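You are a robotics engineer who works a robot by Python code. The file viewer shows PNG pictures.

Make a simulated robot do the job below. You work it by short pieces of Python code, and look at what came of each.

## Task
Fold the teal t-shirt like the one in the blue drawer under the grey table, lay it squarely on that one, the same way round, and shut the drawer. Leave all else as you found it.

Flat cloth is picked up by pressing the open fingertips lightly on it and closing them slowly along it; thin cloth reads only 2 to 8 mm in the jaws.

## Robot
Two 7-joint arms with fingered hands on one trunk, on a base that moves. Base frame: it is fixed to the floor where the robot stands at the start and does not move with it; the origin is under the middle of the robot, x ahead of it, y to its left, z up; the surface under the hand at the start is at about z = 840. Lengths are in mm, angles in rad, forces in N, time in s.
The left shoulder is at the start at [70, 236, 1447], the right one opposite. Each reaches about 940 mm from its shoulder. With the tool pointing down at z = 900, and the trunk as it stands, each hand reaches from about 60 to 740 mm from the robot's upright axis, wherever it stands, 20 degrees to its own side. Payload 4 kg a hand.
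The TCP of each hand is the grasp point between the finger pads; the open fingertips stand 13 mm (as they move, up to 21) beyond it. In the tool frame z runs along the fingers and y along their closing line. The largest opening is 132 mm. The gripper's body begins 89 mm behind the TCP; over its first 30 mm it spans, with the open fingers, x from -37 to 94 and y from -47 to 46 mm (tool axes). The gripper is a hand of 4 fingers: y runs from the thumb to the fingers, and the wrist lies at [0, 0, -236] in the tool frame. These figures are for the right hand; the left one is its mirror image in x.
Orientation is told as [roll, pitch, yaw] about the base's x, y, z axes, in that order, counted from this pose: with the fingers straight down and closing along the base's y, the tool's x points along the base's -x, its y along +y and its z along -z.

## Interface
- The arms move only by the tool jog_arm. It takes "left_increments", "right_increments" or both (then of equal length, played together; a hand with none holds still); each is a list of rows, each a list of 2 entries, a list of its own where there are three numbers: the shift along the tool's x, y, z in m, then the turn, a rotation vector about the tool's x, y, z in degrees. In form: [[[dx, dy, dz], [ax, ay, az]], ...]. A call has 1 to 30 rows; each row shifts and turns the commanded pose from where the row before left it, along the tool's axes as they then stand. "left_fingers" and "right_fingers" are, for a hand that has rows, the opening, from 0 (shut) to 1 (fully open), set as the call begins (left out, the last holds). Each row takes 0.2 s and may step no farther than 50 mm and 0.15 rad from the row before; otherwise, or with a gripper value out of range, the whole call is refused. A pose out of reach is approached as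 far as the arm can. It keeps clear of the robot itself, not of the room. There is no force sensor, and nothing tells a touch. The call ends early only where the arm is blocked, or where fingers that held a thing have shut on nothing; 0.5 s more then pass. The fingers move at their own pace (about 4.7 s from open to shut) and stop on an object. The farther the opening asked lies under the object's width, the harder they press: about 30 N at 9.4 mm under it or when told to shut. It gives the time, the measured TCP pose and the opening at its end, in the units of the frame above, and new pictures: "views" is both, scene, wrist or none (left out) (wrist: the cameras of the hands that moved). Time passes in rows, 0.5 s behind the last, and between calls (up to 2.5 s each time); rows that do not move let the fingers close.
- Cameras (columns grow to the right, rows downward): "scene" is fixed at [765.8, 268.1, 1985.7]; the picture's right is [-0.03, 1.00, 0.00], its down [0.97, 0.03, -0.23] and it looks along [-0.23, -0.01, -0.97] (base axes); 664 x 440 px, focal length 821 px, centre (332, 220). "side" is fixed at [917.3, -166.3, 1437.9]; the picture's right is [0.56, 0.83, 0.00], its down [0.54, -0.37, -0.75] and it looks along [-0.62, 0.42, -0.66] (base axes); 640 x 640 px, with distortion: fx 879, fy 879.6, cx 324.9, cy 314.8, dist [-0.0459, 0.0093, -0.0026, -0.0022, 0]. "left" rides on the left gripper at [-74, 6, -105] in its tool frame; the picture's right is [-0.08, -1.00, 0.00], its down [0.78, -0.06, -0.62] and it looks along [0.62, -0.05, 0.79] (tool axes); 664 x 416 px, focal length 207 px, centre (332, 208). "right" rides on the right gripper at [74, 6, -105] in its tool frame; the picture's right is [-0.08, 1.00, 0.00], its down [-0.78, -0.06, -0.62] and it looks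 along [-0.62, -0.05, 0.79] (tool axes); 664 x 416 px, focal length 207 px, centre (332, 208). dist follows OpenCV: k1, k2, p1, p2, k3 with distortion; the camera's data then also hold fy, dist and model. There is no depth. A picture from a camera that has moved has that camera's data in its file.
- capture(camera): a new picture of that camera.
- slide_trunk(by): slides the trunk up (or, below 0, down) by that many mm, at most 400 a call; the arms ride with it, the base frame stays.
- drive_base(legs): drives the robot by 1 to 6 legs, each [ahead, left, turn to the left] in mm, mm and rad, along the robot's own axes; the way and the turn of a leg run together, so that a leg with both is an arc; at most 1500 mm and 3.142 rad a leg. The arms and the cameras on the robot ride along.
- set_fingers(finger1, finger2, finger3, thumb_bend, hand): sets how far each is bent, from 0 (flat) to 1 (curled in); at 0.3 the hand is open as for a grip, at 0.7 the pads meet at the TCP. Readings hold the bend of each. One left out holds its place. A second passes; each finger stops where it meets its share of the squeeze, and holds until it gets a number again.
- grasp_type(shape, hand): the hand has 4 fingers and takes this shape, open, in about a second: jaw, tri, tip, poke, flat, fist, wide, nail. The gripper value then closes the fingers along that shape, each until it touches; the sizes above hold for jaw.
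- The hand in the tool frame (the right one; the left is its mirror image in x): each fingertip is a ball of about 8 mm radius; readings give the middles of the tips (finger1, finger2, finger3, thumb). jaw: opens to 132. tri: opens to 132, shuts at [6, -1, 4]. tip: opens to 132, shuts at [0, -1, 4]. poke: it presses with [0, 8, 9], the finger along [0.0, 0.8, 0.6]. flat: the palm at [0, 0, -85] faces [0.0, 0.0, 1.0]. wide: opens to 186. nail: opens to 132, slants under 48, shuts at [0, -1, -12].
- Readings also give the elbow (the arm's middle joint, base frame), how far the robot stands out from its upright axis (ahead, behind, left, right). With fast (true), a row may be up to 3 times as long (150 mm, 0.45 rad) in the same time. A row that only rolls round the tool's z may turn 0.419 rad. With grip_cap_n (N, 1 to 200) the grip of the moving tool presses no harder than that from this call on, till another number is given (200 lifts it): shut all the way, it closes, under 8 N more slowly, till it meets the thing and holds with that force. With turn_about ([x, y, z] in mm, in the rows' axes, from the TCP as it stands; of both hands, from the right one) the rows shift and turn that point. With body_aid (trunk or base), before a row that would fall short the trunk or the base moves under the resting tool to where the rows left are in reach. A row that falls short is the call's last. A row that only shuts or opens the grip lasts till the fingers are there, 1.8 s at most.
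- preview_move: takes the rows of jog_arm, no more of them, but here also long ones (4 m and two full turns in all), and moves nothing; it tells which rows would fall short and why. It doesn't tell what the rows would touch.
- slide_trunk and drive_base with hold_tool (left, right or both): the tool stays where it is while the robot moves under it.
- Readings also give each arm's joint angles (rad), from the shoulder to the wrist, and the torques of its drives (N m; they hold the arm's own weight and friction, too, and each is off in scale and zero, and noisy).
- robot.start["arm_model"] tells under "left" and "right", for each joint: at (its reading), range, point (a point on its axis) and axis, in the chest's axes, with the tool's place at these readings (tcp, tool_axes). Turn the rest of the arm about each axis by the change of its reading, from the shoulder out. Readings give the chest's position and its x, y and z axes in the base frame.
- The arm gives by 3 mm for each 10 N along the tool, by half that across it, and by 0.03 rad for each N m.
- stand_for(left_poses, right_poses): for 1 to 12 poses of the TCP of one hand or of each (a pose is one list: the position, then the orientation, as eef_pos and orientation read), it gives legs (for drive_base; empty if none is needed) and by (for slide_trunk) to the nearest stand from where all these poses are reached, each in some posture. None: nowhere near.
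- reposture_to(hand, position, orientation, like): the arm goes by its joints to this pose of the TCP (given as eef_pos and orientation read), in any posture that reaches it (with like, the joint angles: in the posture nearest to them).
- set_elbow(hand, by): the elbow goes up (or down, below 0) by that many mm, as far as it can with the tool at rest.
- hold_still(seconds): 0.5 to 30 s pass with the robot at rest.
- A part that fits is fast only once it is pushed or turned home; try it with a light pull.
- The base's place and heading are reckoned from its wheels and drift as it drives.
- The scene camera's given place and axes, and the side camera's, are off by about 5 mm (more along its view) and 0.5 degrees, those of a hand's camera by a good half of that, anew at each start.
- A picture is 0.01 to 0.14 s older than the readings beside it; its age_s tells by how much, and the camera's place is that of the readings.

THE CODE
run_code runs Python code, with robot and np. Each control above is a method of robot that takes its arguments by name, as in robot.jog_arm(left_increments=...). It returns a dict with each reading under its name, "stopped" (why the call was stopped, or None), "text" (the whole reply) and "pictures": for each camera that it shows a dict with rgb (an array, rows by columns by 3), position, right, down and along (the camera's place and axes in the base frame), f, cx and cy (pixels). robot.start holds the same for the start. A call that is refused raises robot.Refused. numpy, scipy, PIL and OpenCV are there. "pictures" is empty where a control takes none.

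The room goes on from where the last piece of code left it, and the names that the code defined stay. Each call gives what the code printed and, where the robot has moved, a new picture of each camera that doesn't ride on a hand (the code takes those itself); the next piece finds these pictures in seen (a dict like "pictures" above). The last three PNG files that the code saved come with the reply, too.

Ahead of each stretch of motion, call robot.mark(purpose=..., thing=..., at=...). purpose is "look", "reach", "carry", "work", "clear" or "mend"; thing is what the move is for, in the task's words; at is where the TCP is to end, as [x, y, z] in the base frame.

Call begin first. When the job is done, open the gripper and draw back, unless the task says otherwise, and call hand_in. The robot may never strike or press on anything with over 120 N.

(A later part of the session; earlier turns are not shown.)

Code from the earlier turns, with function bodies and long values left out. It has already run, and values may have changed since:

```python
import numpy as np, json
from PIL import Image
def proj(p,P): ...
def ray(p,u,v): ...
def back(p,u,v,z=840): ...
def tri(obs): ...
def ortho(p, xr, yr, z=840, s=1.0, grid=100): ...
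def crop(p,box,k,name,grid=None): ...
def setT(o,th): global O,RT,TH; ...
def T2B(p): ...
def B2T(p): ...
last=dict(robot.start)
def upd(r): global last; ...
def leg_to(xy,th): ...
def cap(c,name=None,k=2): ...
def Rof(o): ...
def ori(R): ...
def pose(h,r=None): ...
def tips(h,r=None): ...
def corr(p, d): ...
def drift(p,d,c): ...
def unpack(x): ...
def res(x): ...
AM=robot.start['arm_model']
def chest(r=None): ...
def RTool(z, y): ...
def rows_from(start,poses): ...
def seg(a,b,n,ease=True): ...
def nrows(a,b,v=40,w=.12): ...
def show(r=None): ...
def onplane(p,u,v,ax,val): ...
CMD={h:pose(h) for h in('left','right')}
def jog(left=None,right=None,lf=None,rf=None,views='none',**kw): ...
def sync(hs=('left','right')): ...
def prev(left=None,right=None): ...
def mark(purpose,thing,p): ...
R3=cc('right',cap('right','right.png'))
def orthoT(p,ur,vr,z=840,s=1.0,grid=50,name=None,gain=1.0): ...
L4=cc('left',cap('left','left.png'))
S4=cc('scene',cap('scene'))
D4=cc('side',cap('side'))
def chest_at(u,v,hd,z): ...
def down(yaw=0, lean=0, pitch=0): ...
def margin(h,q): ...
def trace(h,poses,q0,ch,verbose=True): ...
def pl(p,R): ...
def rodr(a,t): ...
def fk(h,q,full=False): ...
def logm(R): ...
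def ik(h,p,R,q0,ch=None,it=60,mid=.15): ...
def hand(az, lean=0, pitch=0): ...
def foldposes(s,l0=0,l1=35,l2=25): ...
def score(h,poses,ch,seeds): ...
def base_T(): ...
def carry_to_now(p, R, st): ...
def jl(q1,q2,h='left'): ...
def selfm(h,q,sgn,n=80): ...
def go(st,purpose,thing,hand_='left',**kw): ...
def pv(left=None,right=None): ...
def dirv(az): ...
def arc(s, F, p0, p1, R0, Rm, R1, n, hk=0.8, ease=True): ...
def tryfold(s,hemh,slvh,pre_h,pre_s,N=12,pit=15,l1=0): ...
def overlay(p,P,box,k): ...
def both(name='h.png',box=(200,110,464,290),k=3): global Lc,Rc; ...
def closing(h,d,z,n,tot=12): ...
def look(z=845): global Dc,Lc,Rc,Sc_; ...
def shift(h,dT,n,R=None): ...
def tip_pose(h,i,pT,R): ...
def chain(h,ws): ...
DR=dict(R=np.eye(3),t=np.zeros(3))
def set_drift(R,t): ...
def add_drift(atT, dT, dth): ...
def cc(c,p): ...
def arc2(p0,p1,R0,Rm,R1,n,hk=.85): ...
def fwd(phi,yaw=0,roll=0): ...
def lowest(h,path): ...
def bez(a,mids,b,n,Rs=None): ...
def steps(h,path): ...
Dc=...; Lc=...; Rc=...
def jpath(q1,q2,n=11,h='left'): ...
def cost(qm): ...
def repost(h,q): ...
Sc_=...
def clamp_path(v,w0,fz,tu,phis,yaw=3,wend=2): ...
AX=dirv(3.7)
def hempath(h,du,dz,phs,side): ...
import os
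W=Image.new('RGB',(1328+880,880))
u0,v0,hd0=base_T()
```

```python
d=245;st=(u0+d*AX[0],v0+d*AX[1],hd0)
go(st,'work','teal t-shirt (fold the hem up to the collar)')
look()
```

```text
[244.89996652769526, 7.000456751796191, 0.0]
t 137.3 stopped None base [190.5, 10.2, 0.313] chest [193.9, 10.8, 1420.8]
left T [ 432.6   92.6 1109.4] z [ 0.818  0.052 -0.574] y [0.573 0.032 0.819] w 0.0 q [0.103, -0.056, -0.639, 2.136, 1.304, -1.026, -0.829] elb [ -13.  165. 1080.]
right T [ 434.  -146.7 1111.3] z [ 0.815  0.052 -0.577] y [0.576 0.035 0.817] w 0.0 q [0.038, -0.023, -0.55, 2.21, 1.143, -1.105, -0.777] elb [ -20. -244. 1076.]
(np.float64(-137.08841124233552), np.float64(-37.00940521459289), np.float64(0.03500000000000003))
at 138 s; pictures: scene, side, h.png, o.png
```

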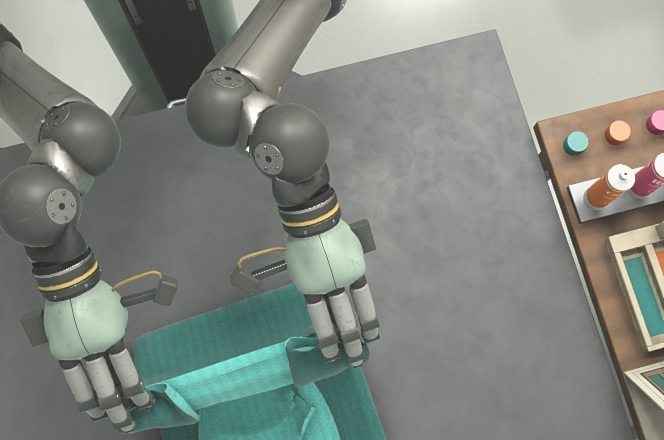

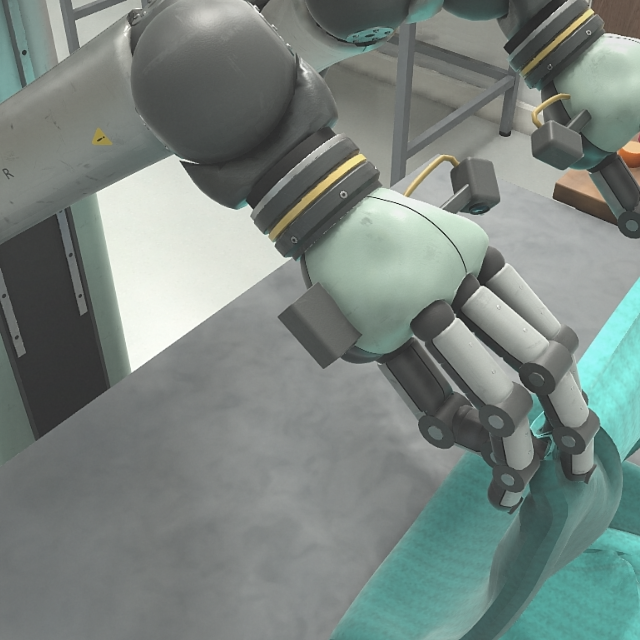

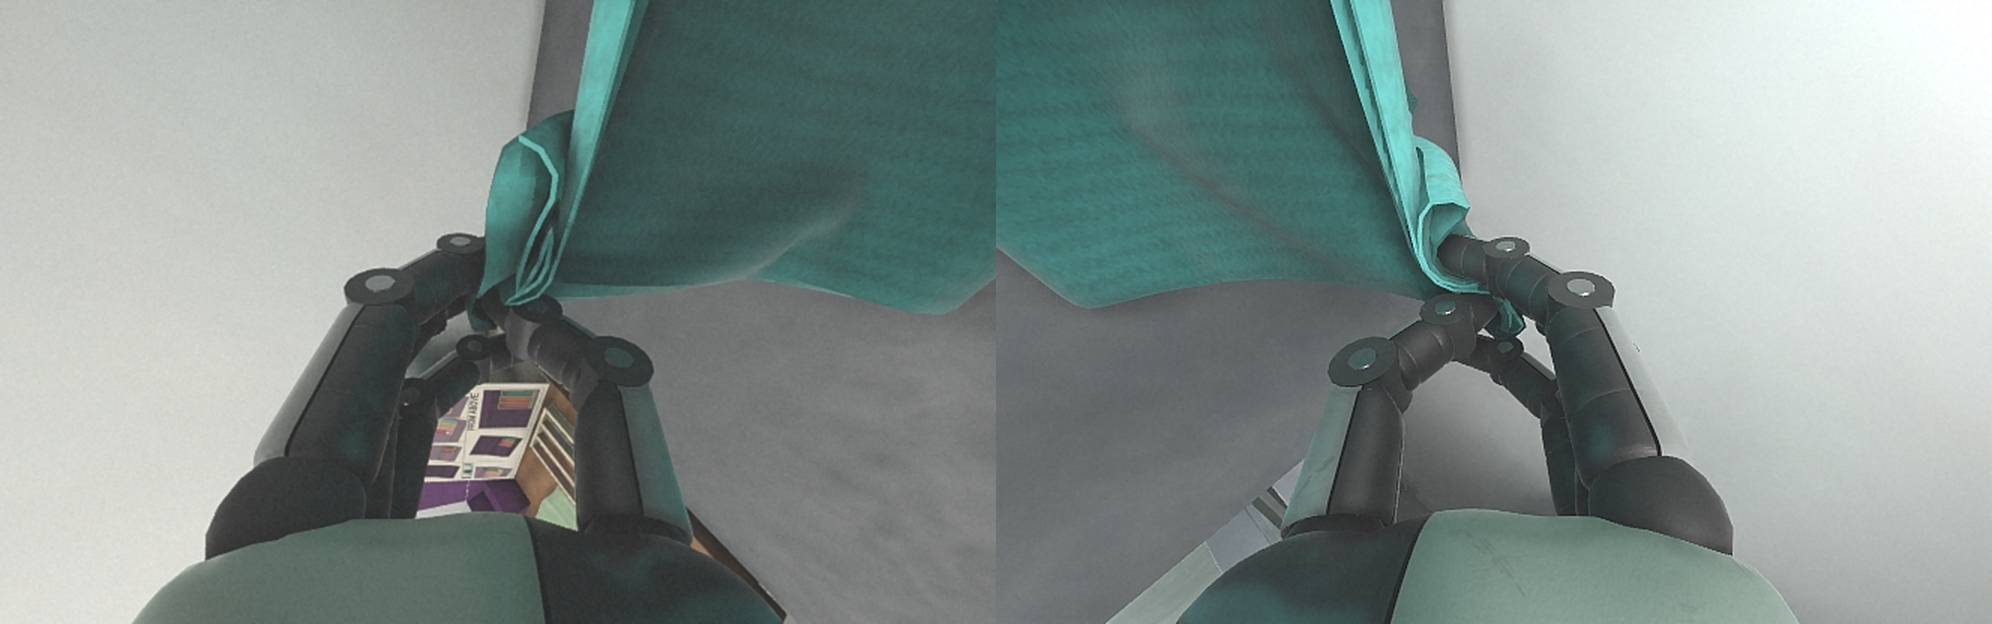

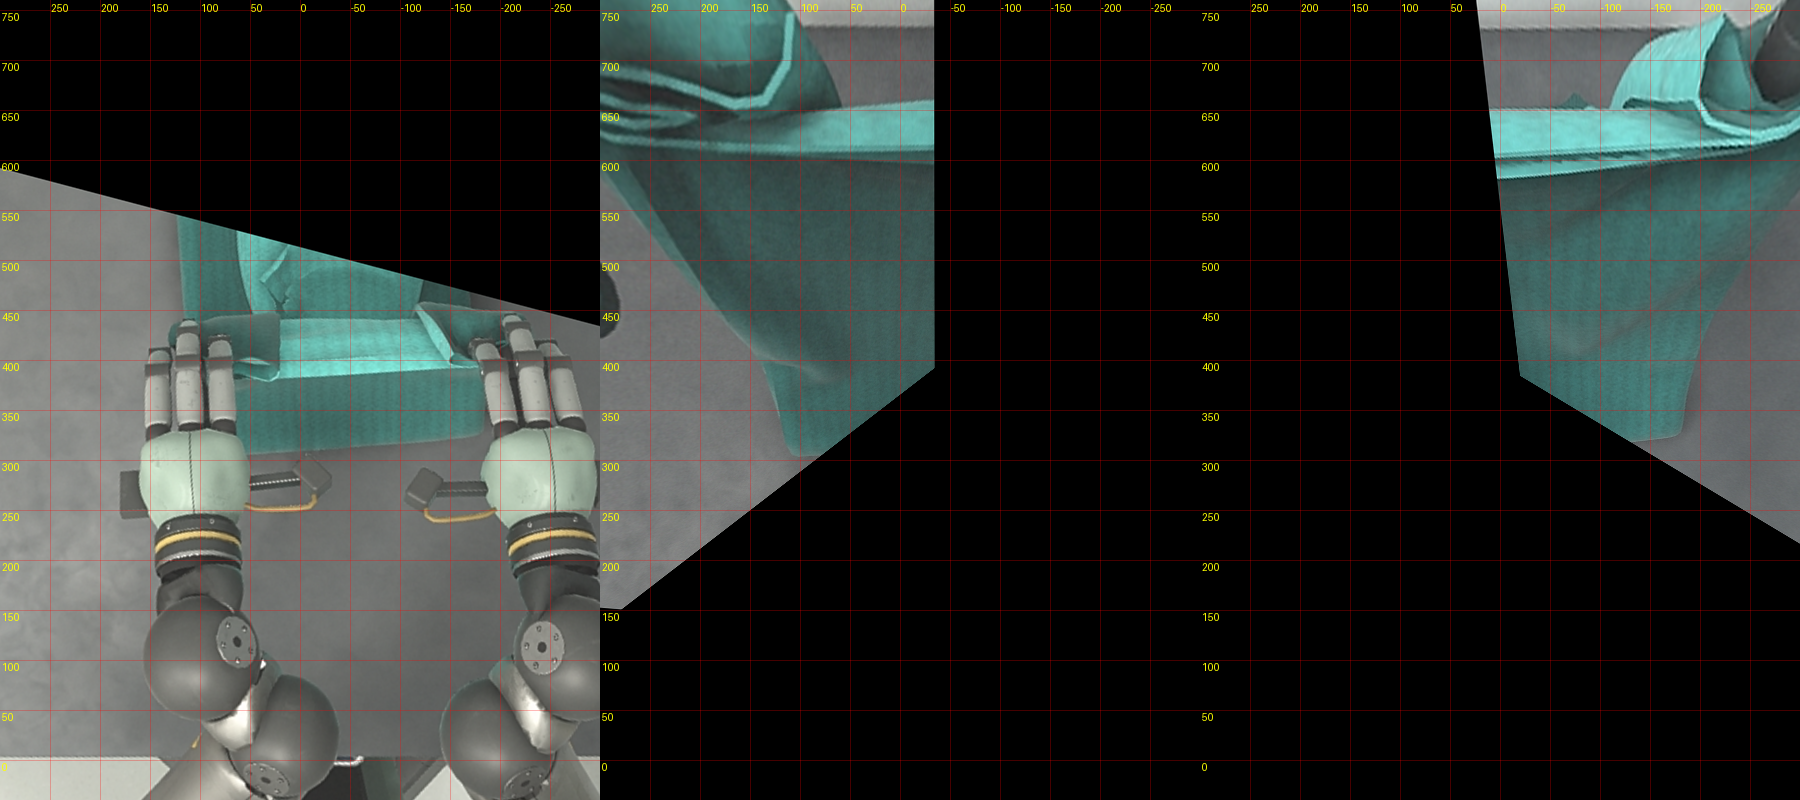

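```python
PL=bez(CMD['left'],[(497,97,985)],(T2B([592,103,886]),fwd(70,3.5)),12)
PR=bez(CMD['right'],[(503,-142,985)],(T2B([612,-134,886]),fwd(70,3.5)),12)
print(steps('left',PL),steps('right',PR));t=pv(PL,PR);print(t)
if 'every row' in t:
    mark('work','teal t-shirt (lay the hem on the collar end)',PL[-1][0])
    jog(PL,PR);show();look(855)
```

```text
(np.float64(26.3), np.float64(0.058)) (np.float64(27.6), np.float64(0.058))
every row is in reach
left err(T) [ 0.7 -0.8 -0.9] rot [0.002 0.    0.004]
right err(T) [ 0.9  0.7 -0.3] rot [-0.001  0.     0.003]
t 140.8 stopped None base [190.4, 10.2, 0.313] chest [197.5, 11.7, 1421.0]
left T [592.7 102.2 885.1] z [ 0.341  0.024 -0.94 ] y [0.938 0.06  0.342] w 0.0 q [0.66, -0.216, -0.096, 0.812, 0.431, -1.105, -0.204] elb [ 159.  131. 1173.]
right T [ 612.9 -133.3  885.7] z [ 0.341  0.021 -0.94 ] y [0.938 0.06  0.342] w 0.0 q [0.698, -0.202, -0.051, 0.756, 0.361, -1.087, -0.234] elb [ 181. -190. 1181.]
at 141 s; pictures: scene, side, h.png, o.png
```

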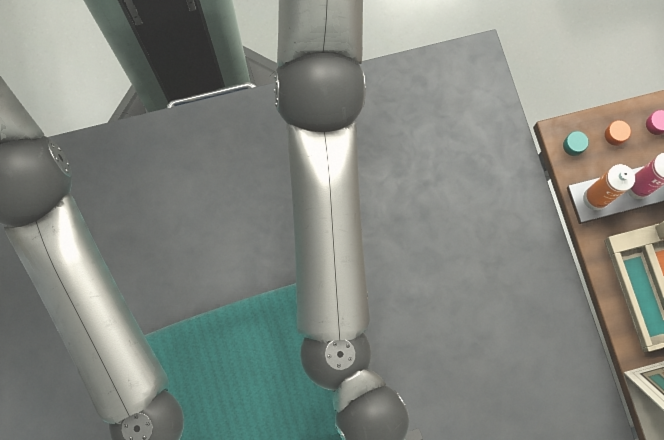

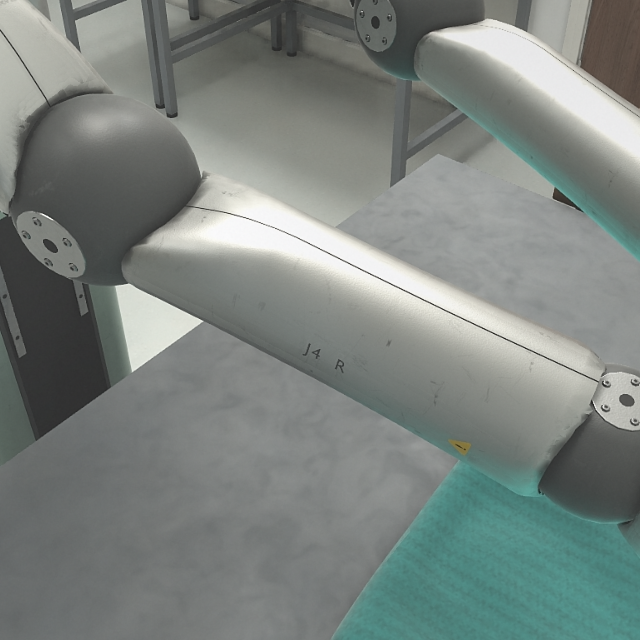

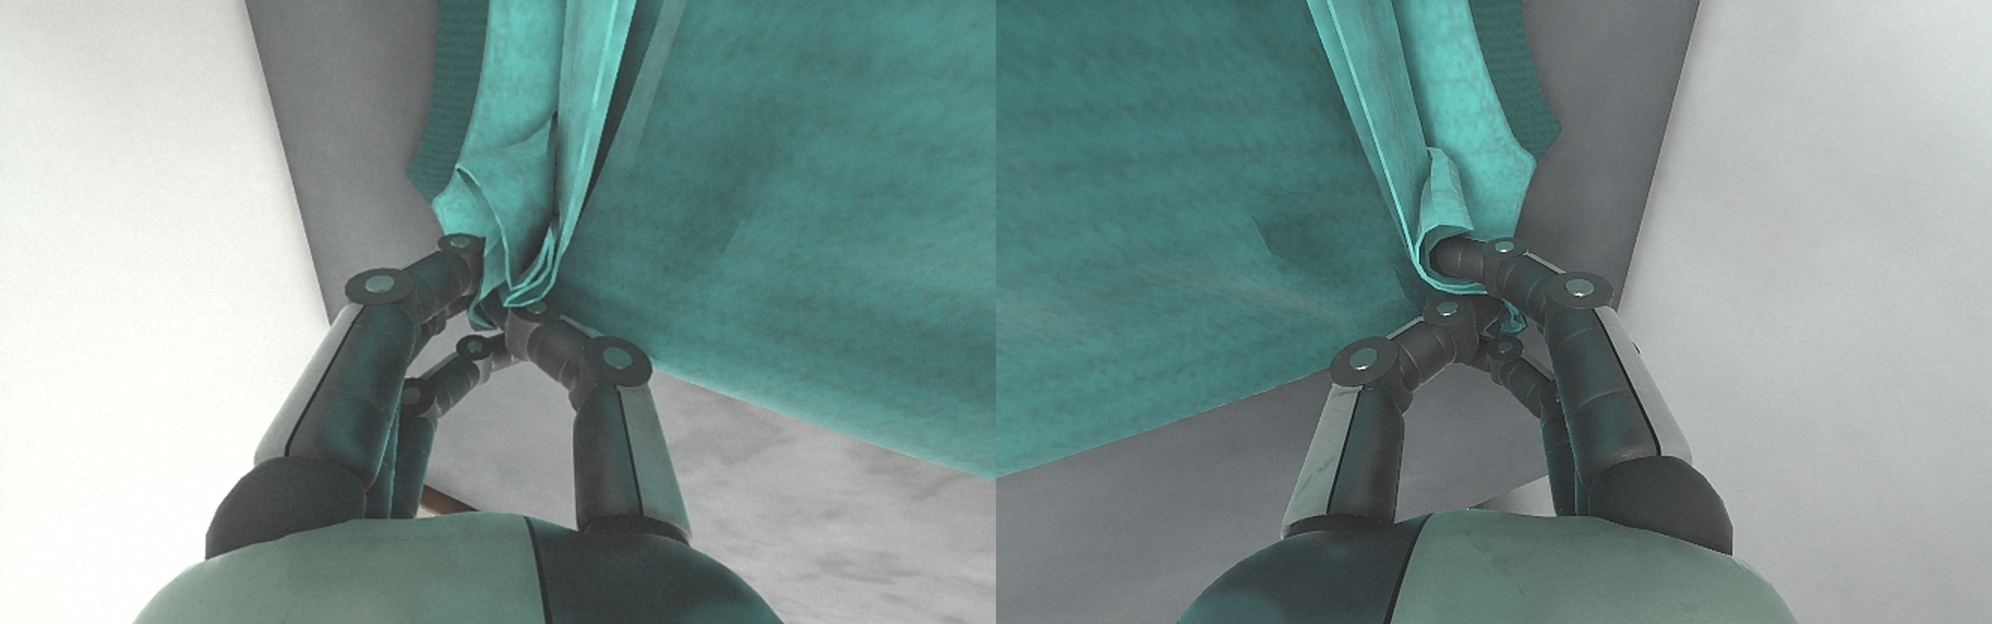

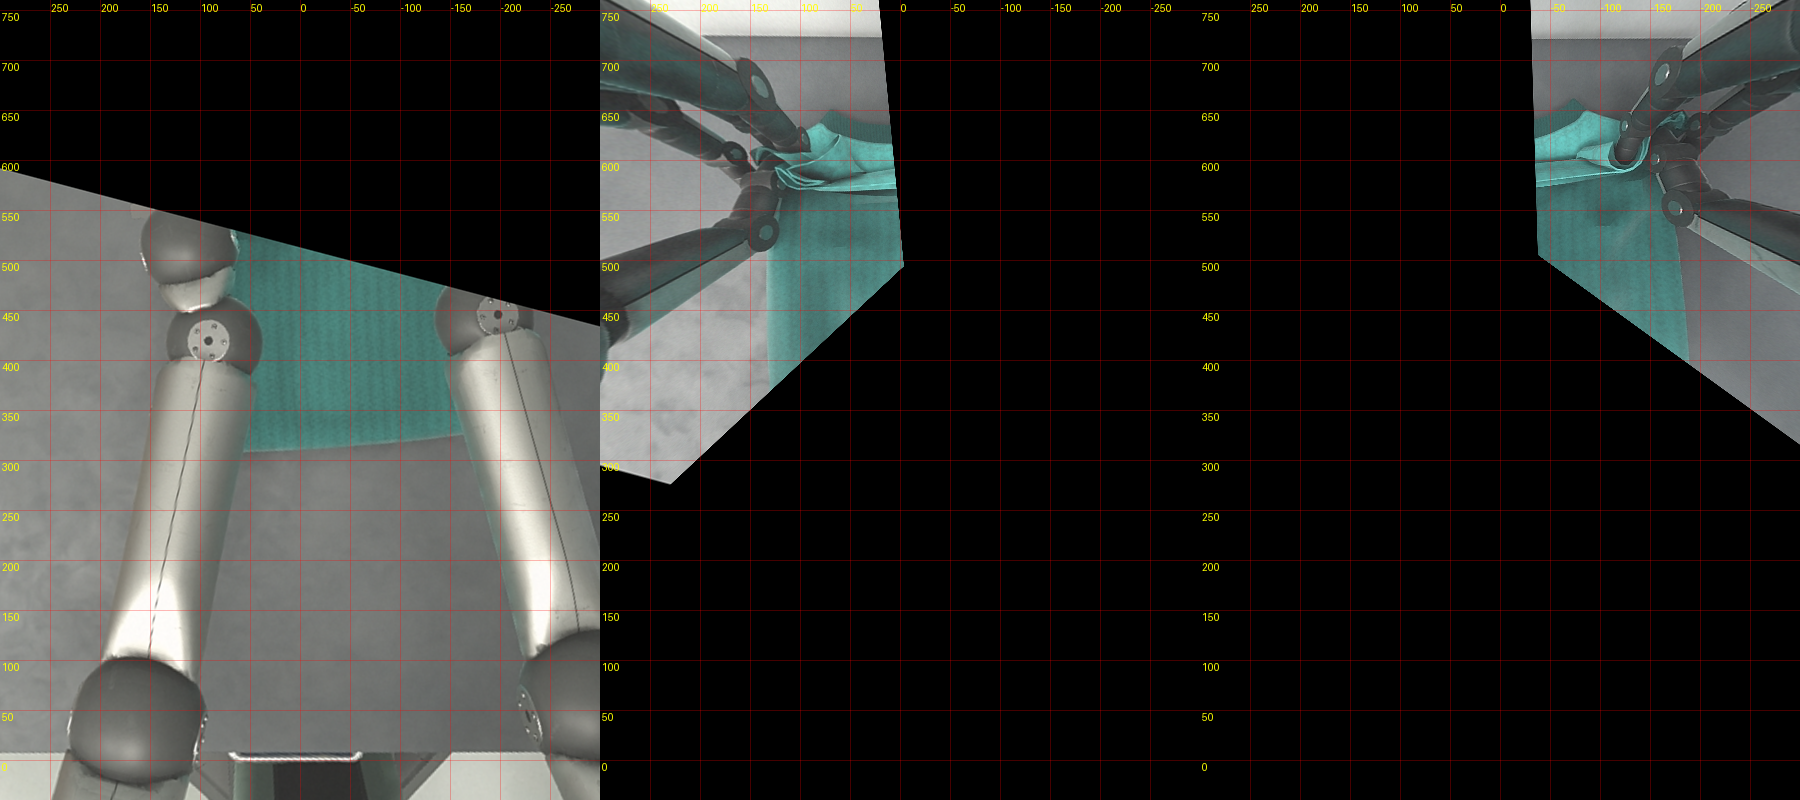

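```python
both('h.png',(220,20,460,260),4)
W=Image.new('RGB',(1800,900))
W.paste(orthoT(Lc,(450,720),(-70,200),z=848,s=.3),(0,0));W.paste(orthoT(Rc,(450,720),(-250,20),z=848,s=.3),(900,0));W.save('o.png')
print(tips('left'),tips('right'))
```

```text
[[857.778 320.982 880.789]
 [868.129 349.625 882.566]
 [834.671 362.316 882.914]
 [851.968 343.539 882.348]] [[923.557 142.741 882.412]
 [954.077 128.552 884.038]
 [935.122  97.183 883.953]
 [938.099 123.505 884.435]]
at 141 s; pictures: h.png, o.png
```

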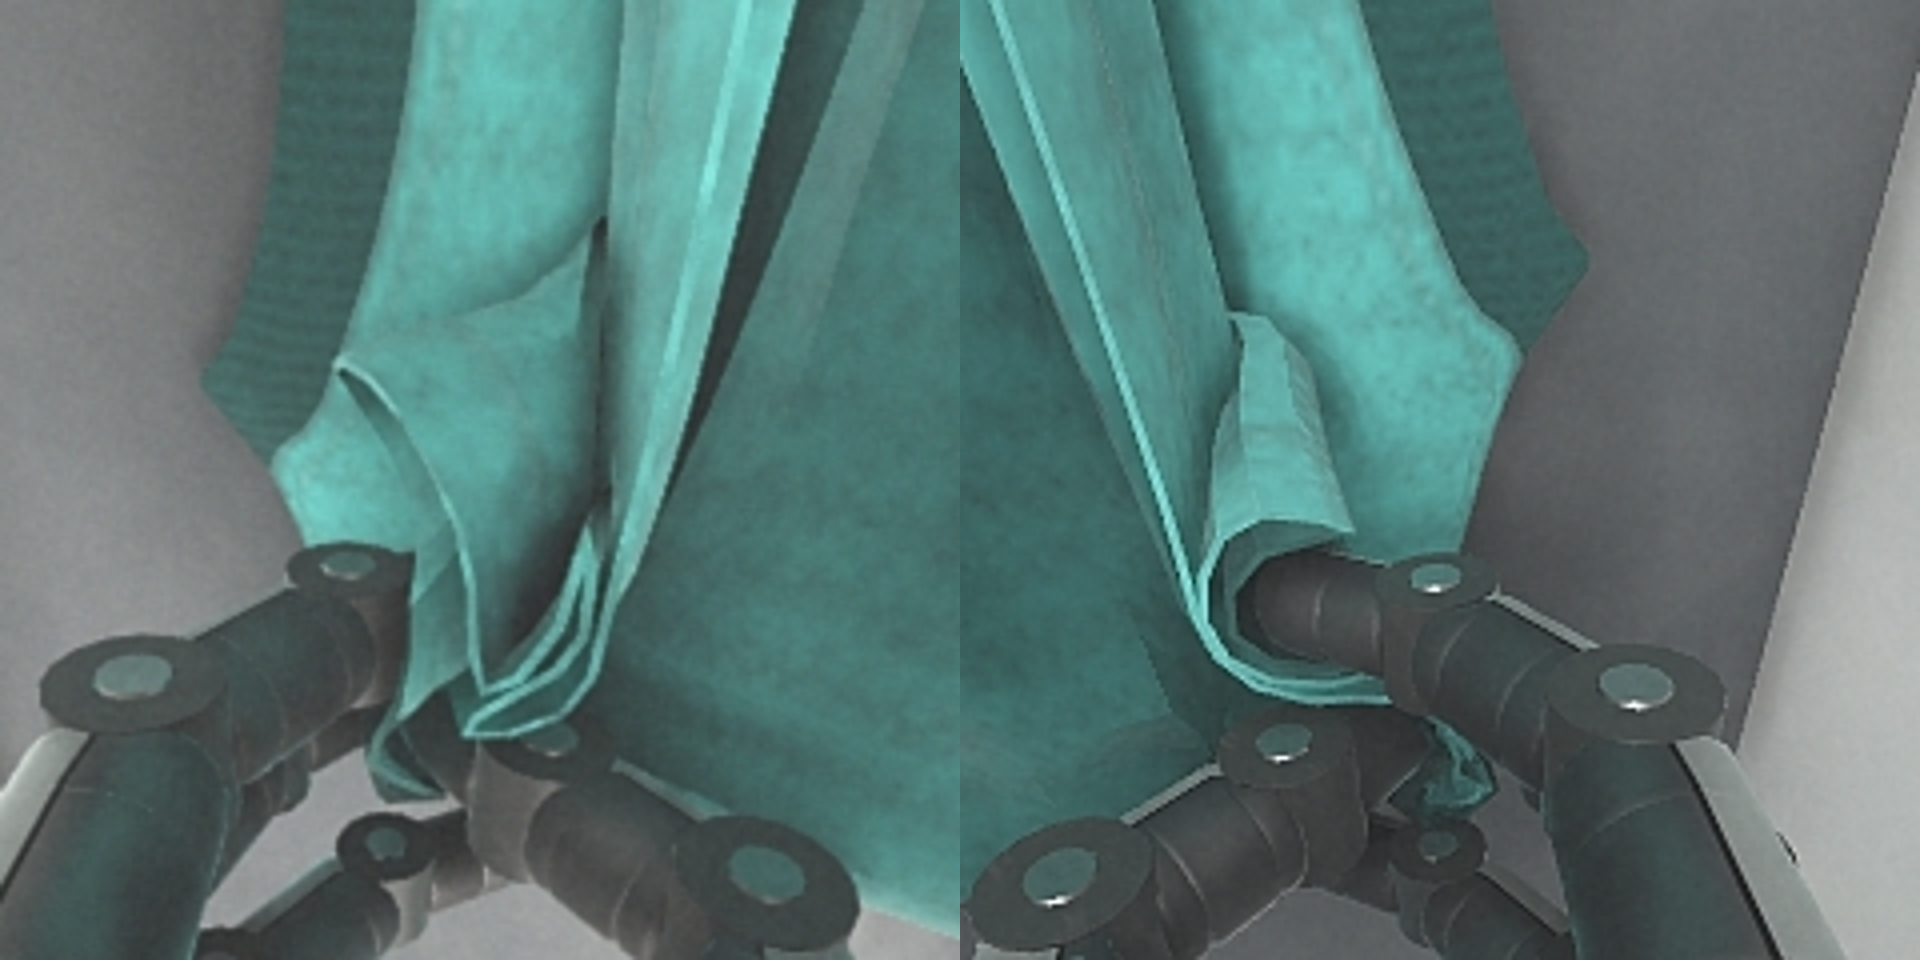

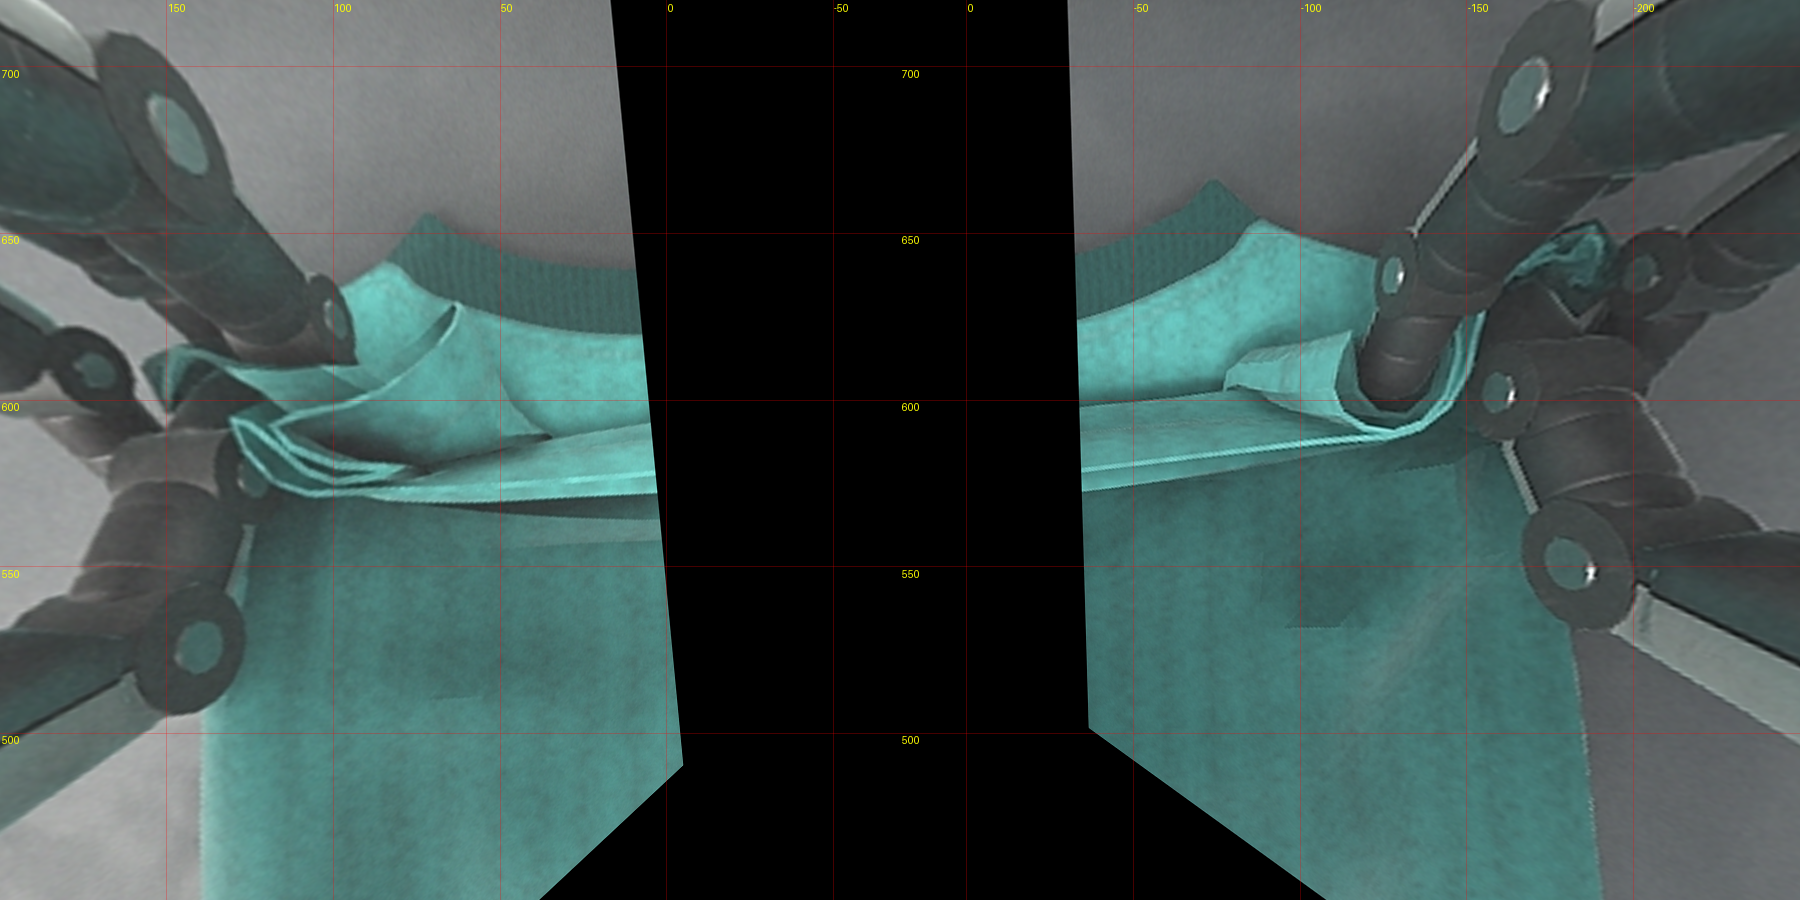

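```python
PL=shift('left',AX*38+[0,0,-1],9,fwd(68,3.5));PR=shift('right',AX*36+[0,0,-1],9,fwd(68,3.5))
t=pv(PL,PR);print(t)
if 'every row' in t:
    mark('clear','teal t-shirt (let go of the hem)',PL[-1][0])
    jog(PL,PR,lf=.33,rf=.33);show();look(850);both('h.png',(220,20,460,260),4)
    print(B2T(tips('left')),B2T(tips('right')))
```

```text
every row is in reach
left err(T) [ 1.7 -1.2 -0.5] rot [ 0. -0. -0.]
right err(T) [ 3.2  0.9 -1.7] rot [-0.003  0.007  0.001]
t 143.5 stopped None base [190.4, 10.2, 0.313] chest [196.7, 11.8, 1420.8]
left T [631.6 104.3 884.5] z [ 0.374  0.023 -0.927] y [0.925 0.056 0.375] w 43.2 q [0.843, -0.211, -0.031, 0.489, 0.314, -0.934, -0.11] elb [ 201.  137. 1219.]
right T [ 651.1 -130.8  883.3] z [ 0.368  0.02  -0.93 ] y [0.928 0.059 0.368] w 44.4 q [0.967, -0.183, -0.009, 0.264, 0.213, -0.846, -0.077] elb [ 237. -196. 1253.]
[[662.674  83.212 891.233]
 [661.16  106.263 890.973]
 [658.826 128.763 890.152]
 [603.352 102.143 868.635]] [[ 679.144 -106.026  889.961]
 [ 680.854 -128.865  889.825]
 [ 682.298 -151.921  889.578]
 [ 623.168 -132.598  868.765]]
at 144 s; pictures: scene, side, o.png, h.png
```

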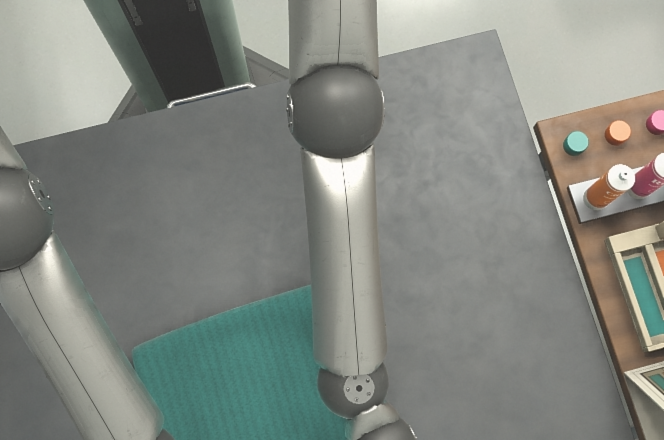

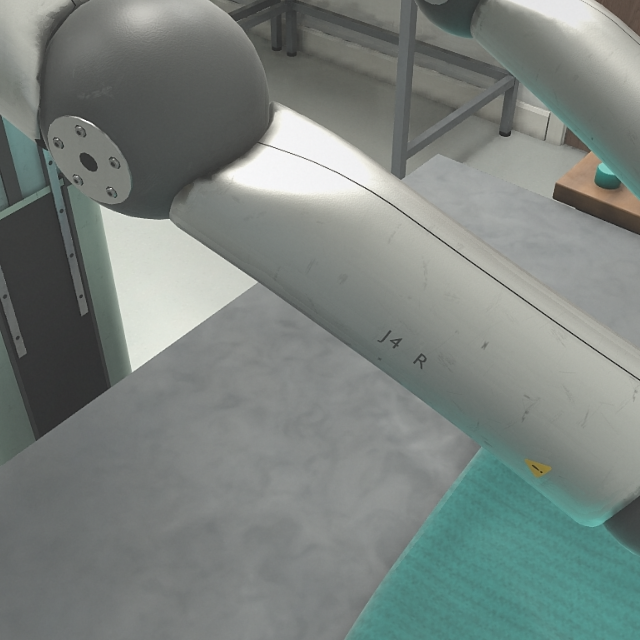

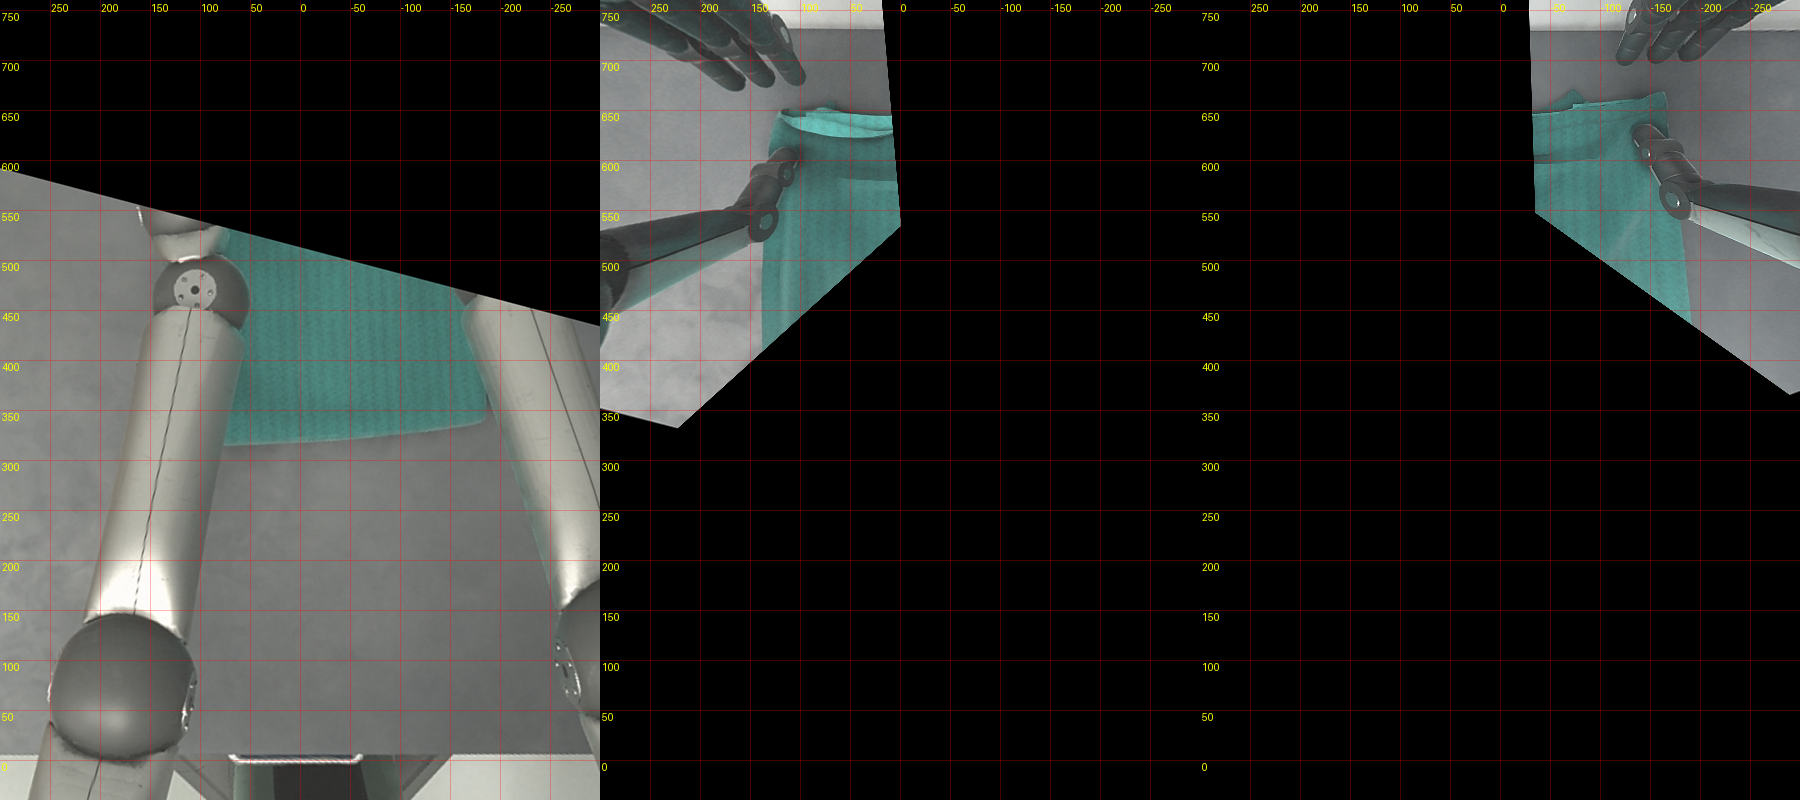

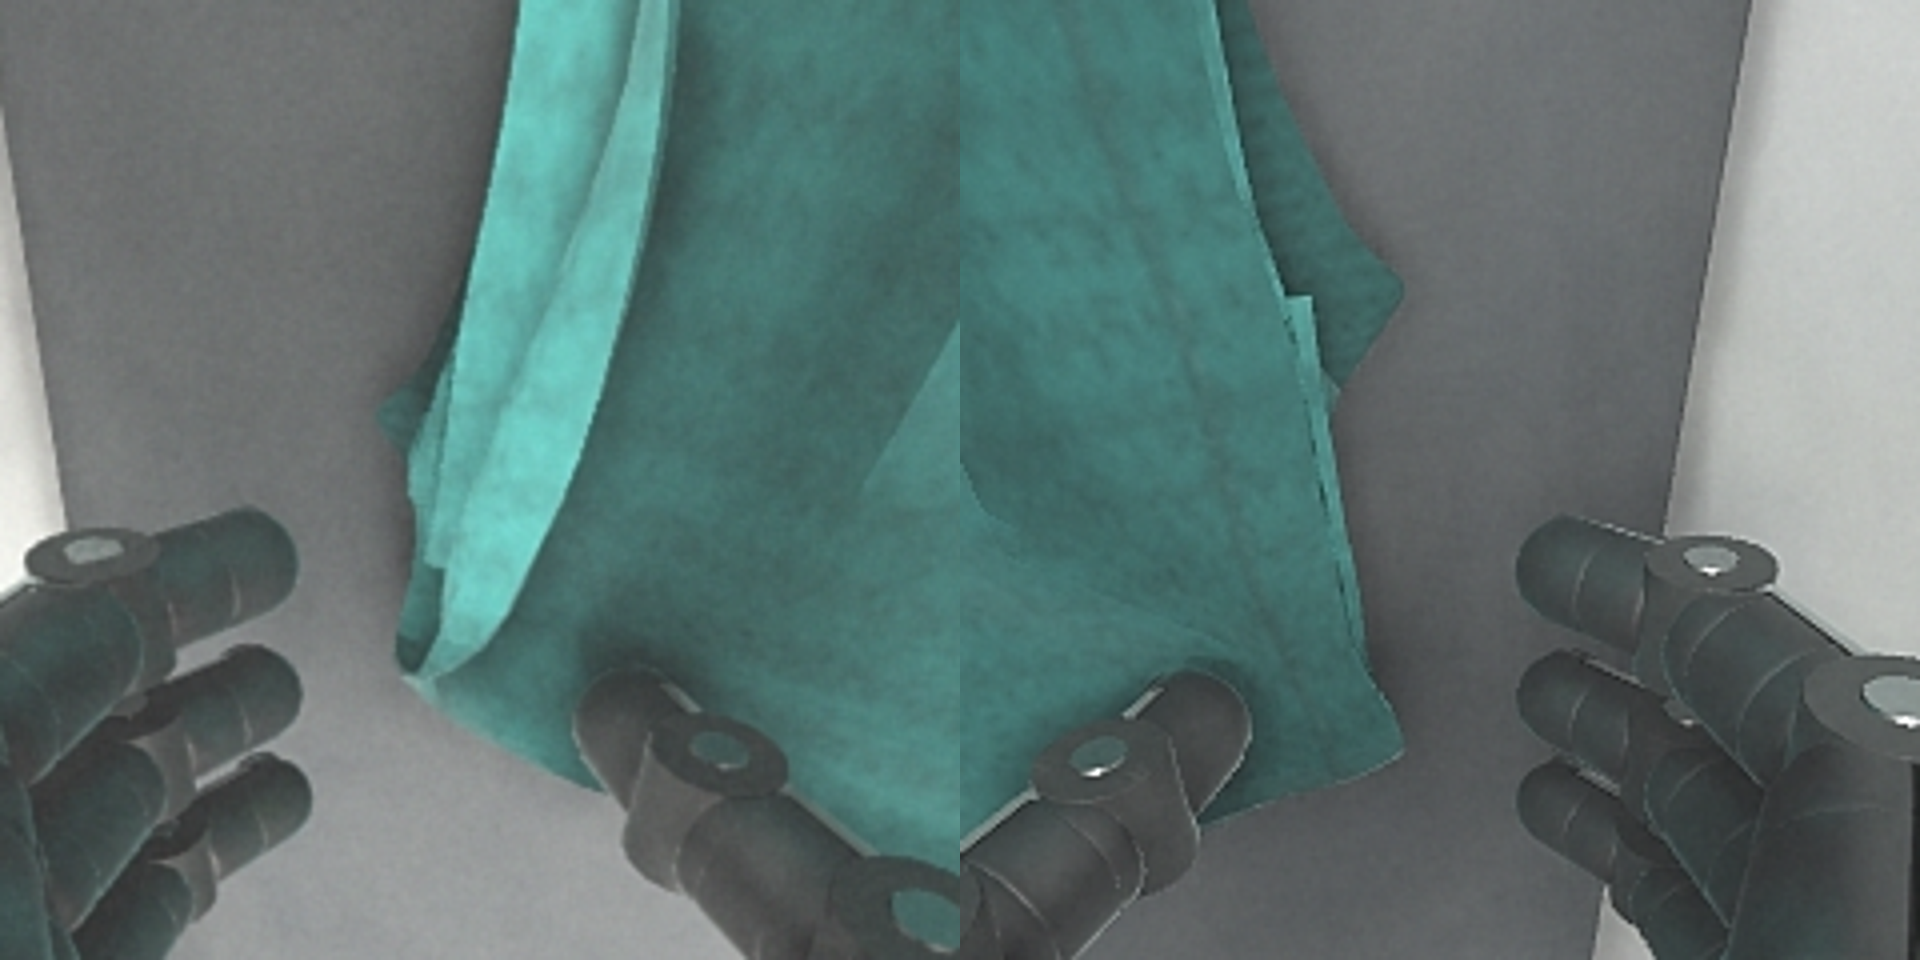

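```python
for k,v in list(globals().items()):
    if isinstance(v,dict) and 'rgb' in v: print(k,v['rgb'].shape,B2T(v['position']).round(0),(RT.T@v['along']).round(2))
print(os.listdir('.'))
```

```text
p (416, 664, 3) [-176. -102.  929.] [ 0.69 -0.58 -0.43]
S (440, 664, 3) [ 487.   53. 1986.] [-0.22  0.06 -0.97]
D_ (640, 640, 3) [ 513. -406. 1438.] [-0.48  0.58 -0.66]
L (416, 664, 3) [ 256.  238. 1161.] [-0.6   0.13 -0.79]
R_ (416, 664, 3) [  50. -167. 1098.] [ 0.57 -0.21 -0.79]
L1 (416, 664, 3) [-198.  384. 1161.] [-0.62 -0.05 -0.79]
R1 (416, 664, 3) [-281.  -63. 1099.] [ 0.61 -0.04 -0.79]
S1 (440, 664, 3) [ 487.   53. 1986.] [-0.22  0.06 -0.97]
D1 (640, 640, 3) [ 513. -406. 1438.] [-0.48  0.58 -0.66]
S0 (440, 664, 3) [ 487.   53. 1986.] [-0.22  0.06 -0.97]
R1c (416, 664, 3) [-286.  -58. 1102.] [ 0.61 -0.04 -0.79]
R2 (416, 664, 3) [-193.   78.  839.] [ 0.67 -0.61 -0.43]
Sc (440, 664, 3) [ 487.   58. 1996.] [-0.22  0.07 -0.97]
R3 (416, 664, 3) [-392.   75.  799.] [ 0.66 -0.61 -0.43]
L3 (416, 664, 3) [-195.  382. 1040.] [-0.61 -0.05 -0.79]
S3 (440, 664, 3) [ 487.   58. 1996.] [-0.22  0.07 -0.97]
D3 (640, 640, 3) [ 520. -411. 1440.] [-0.48  0.58 -0.66]
L4 (416, 664, 3) [-194.  381. 1040.] [-0.61 -0.05 -0.79]
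S4 (440, 664, 3) [ 487.   58. 1996.] [-0.22  0.07 -0.97]
D4 (640, 640, 3) [ 520. -411. 1440.] [-0.48  0.58 -0.66]
R0c (416, 664, 3) [  47. -161. 1101.] [ 0.58 -0.21 -0.79]
R5 (416, 664, 3) [-134.   78.  797.] [ 0.66 -0.61 -0.43]
Sa (440, 664, 3) [ 487.   58. 1996.] [-0.22  0.07 -0.97]
L6 (416, 664, 3) [-276.  237. 1060.] [ 0.32  0.66 -0.68]
R6 (416, 664, 3) [-498.  198. 1038.] [ 0.26 -0.56 -0.79]
L7 (416, 664, 3) [ 318.  136. 1061.] [ 0.6   0.43 -0.68]
R7 (416, 664, 3) [ 104.  208. 1038.] [-0.04 -0.62 -0.79]
L8 (416, 664, 3) [610. 336. 977.] [-0.61  0.04 -0.79]
R8 (416, 664, 3) [ 99. 275. 980.] [-0.46 -0.41 -0.78]
Lraw (416, 664, 3) [607. 339. 977.] [-0.61  0.05 -0.79]
Rraw (416, 664, 3) [ 92. 275. 977.] [-0.47 -0.41 -0.79]
Lc (416, 664, 3) [600.  25. 983.] [ 0.21  0.63 -0.75]
Rc (416, 664, 3) [617. -52. 988.] [ 0.28 -0.6  -0.75]
Sc_ (440, 664, 3) [ 495.   47. 1996.] [-0.22  0.07 -0.97]
Dc (640, 640, 3) [ 521. -422. 1440.] [-0.47  0.58 -0.66]
['now.json', '.link', '.new', 'a.png', '.mark', 'c.png', 's.png', 'h.png', 'scene.png', '.shown', 's2.png', 'printed.txt', 'left.png', 'pics', 'o.png', 'b.png', 'right.png']
at 144 s; pictures: none, as the robot has not moved
```

```python
W=Image.new('RGB',(1800,1000))
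W.paste(orthoT(S4,(-420,80),(-300,300),z=725,s=.67,gain=1.6),(0,0));W.paste(orthoT(D4,(-420,80),(-300,300),z=725,s=.67,gain=1.6),(900,0));W.crop((0,0,1800,750)).save('a.png')
W=Image.new('RGB',(1992,624))
W.paste(Image.fromarray(L4['rgb']).resize((996,624),Image.LANCZOS),(0,0));W.paste(Image.fromarray(R3['rgb']).resize((996,624),Image.LANCZOS),(996,0));W.save('b.png')
Image.fromarray(S4['rgb']).resize((1328,880),Image.LANCZOS).save('c.png')
```

```text
at 144 s; pictures: a.png, b.png, c.png
```

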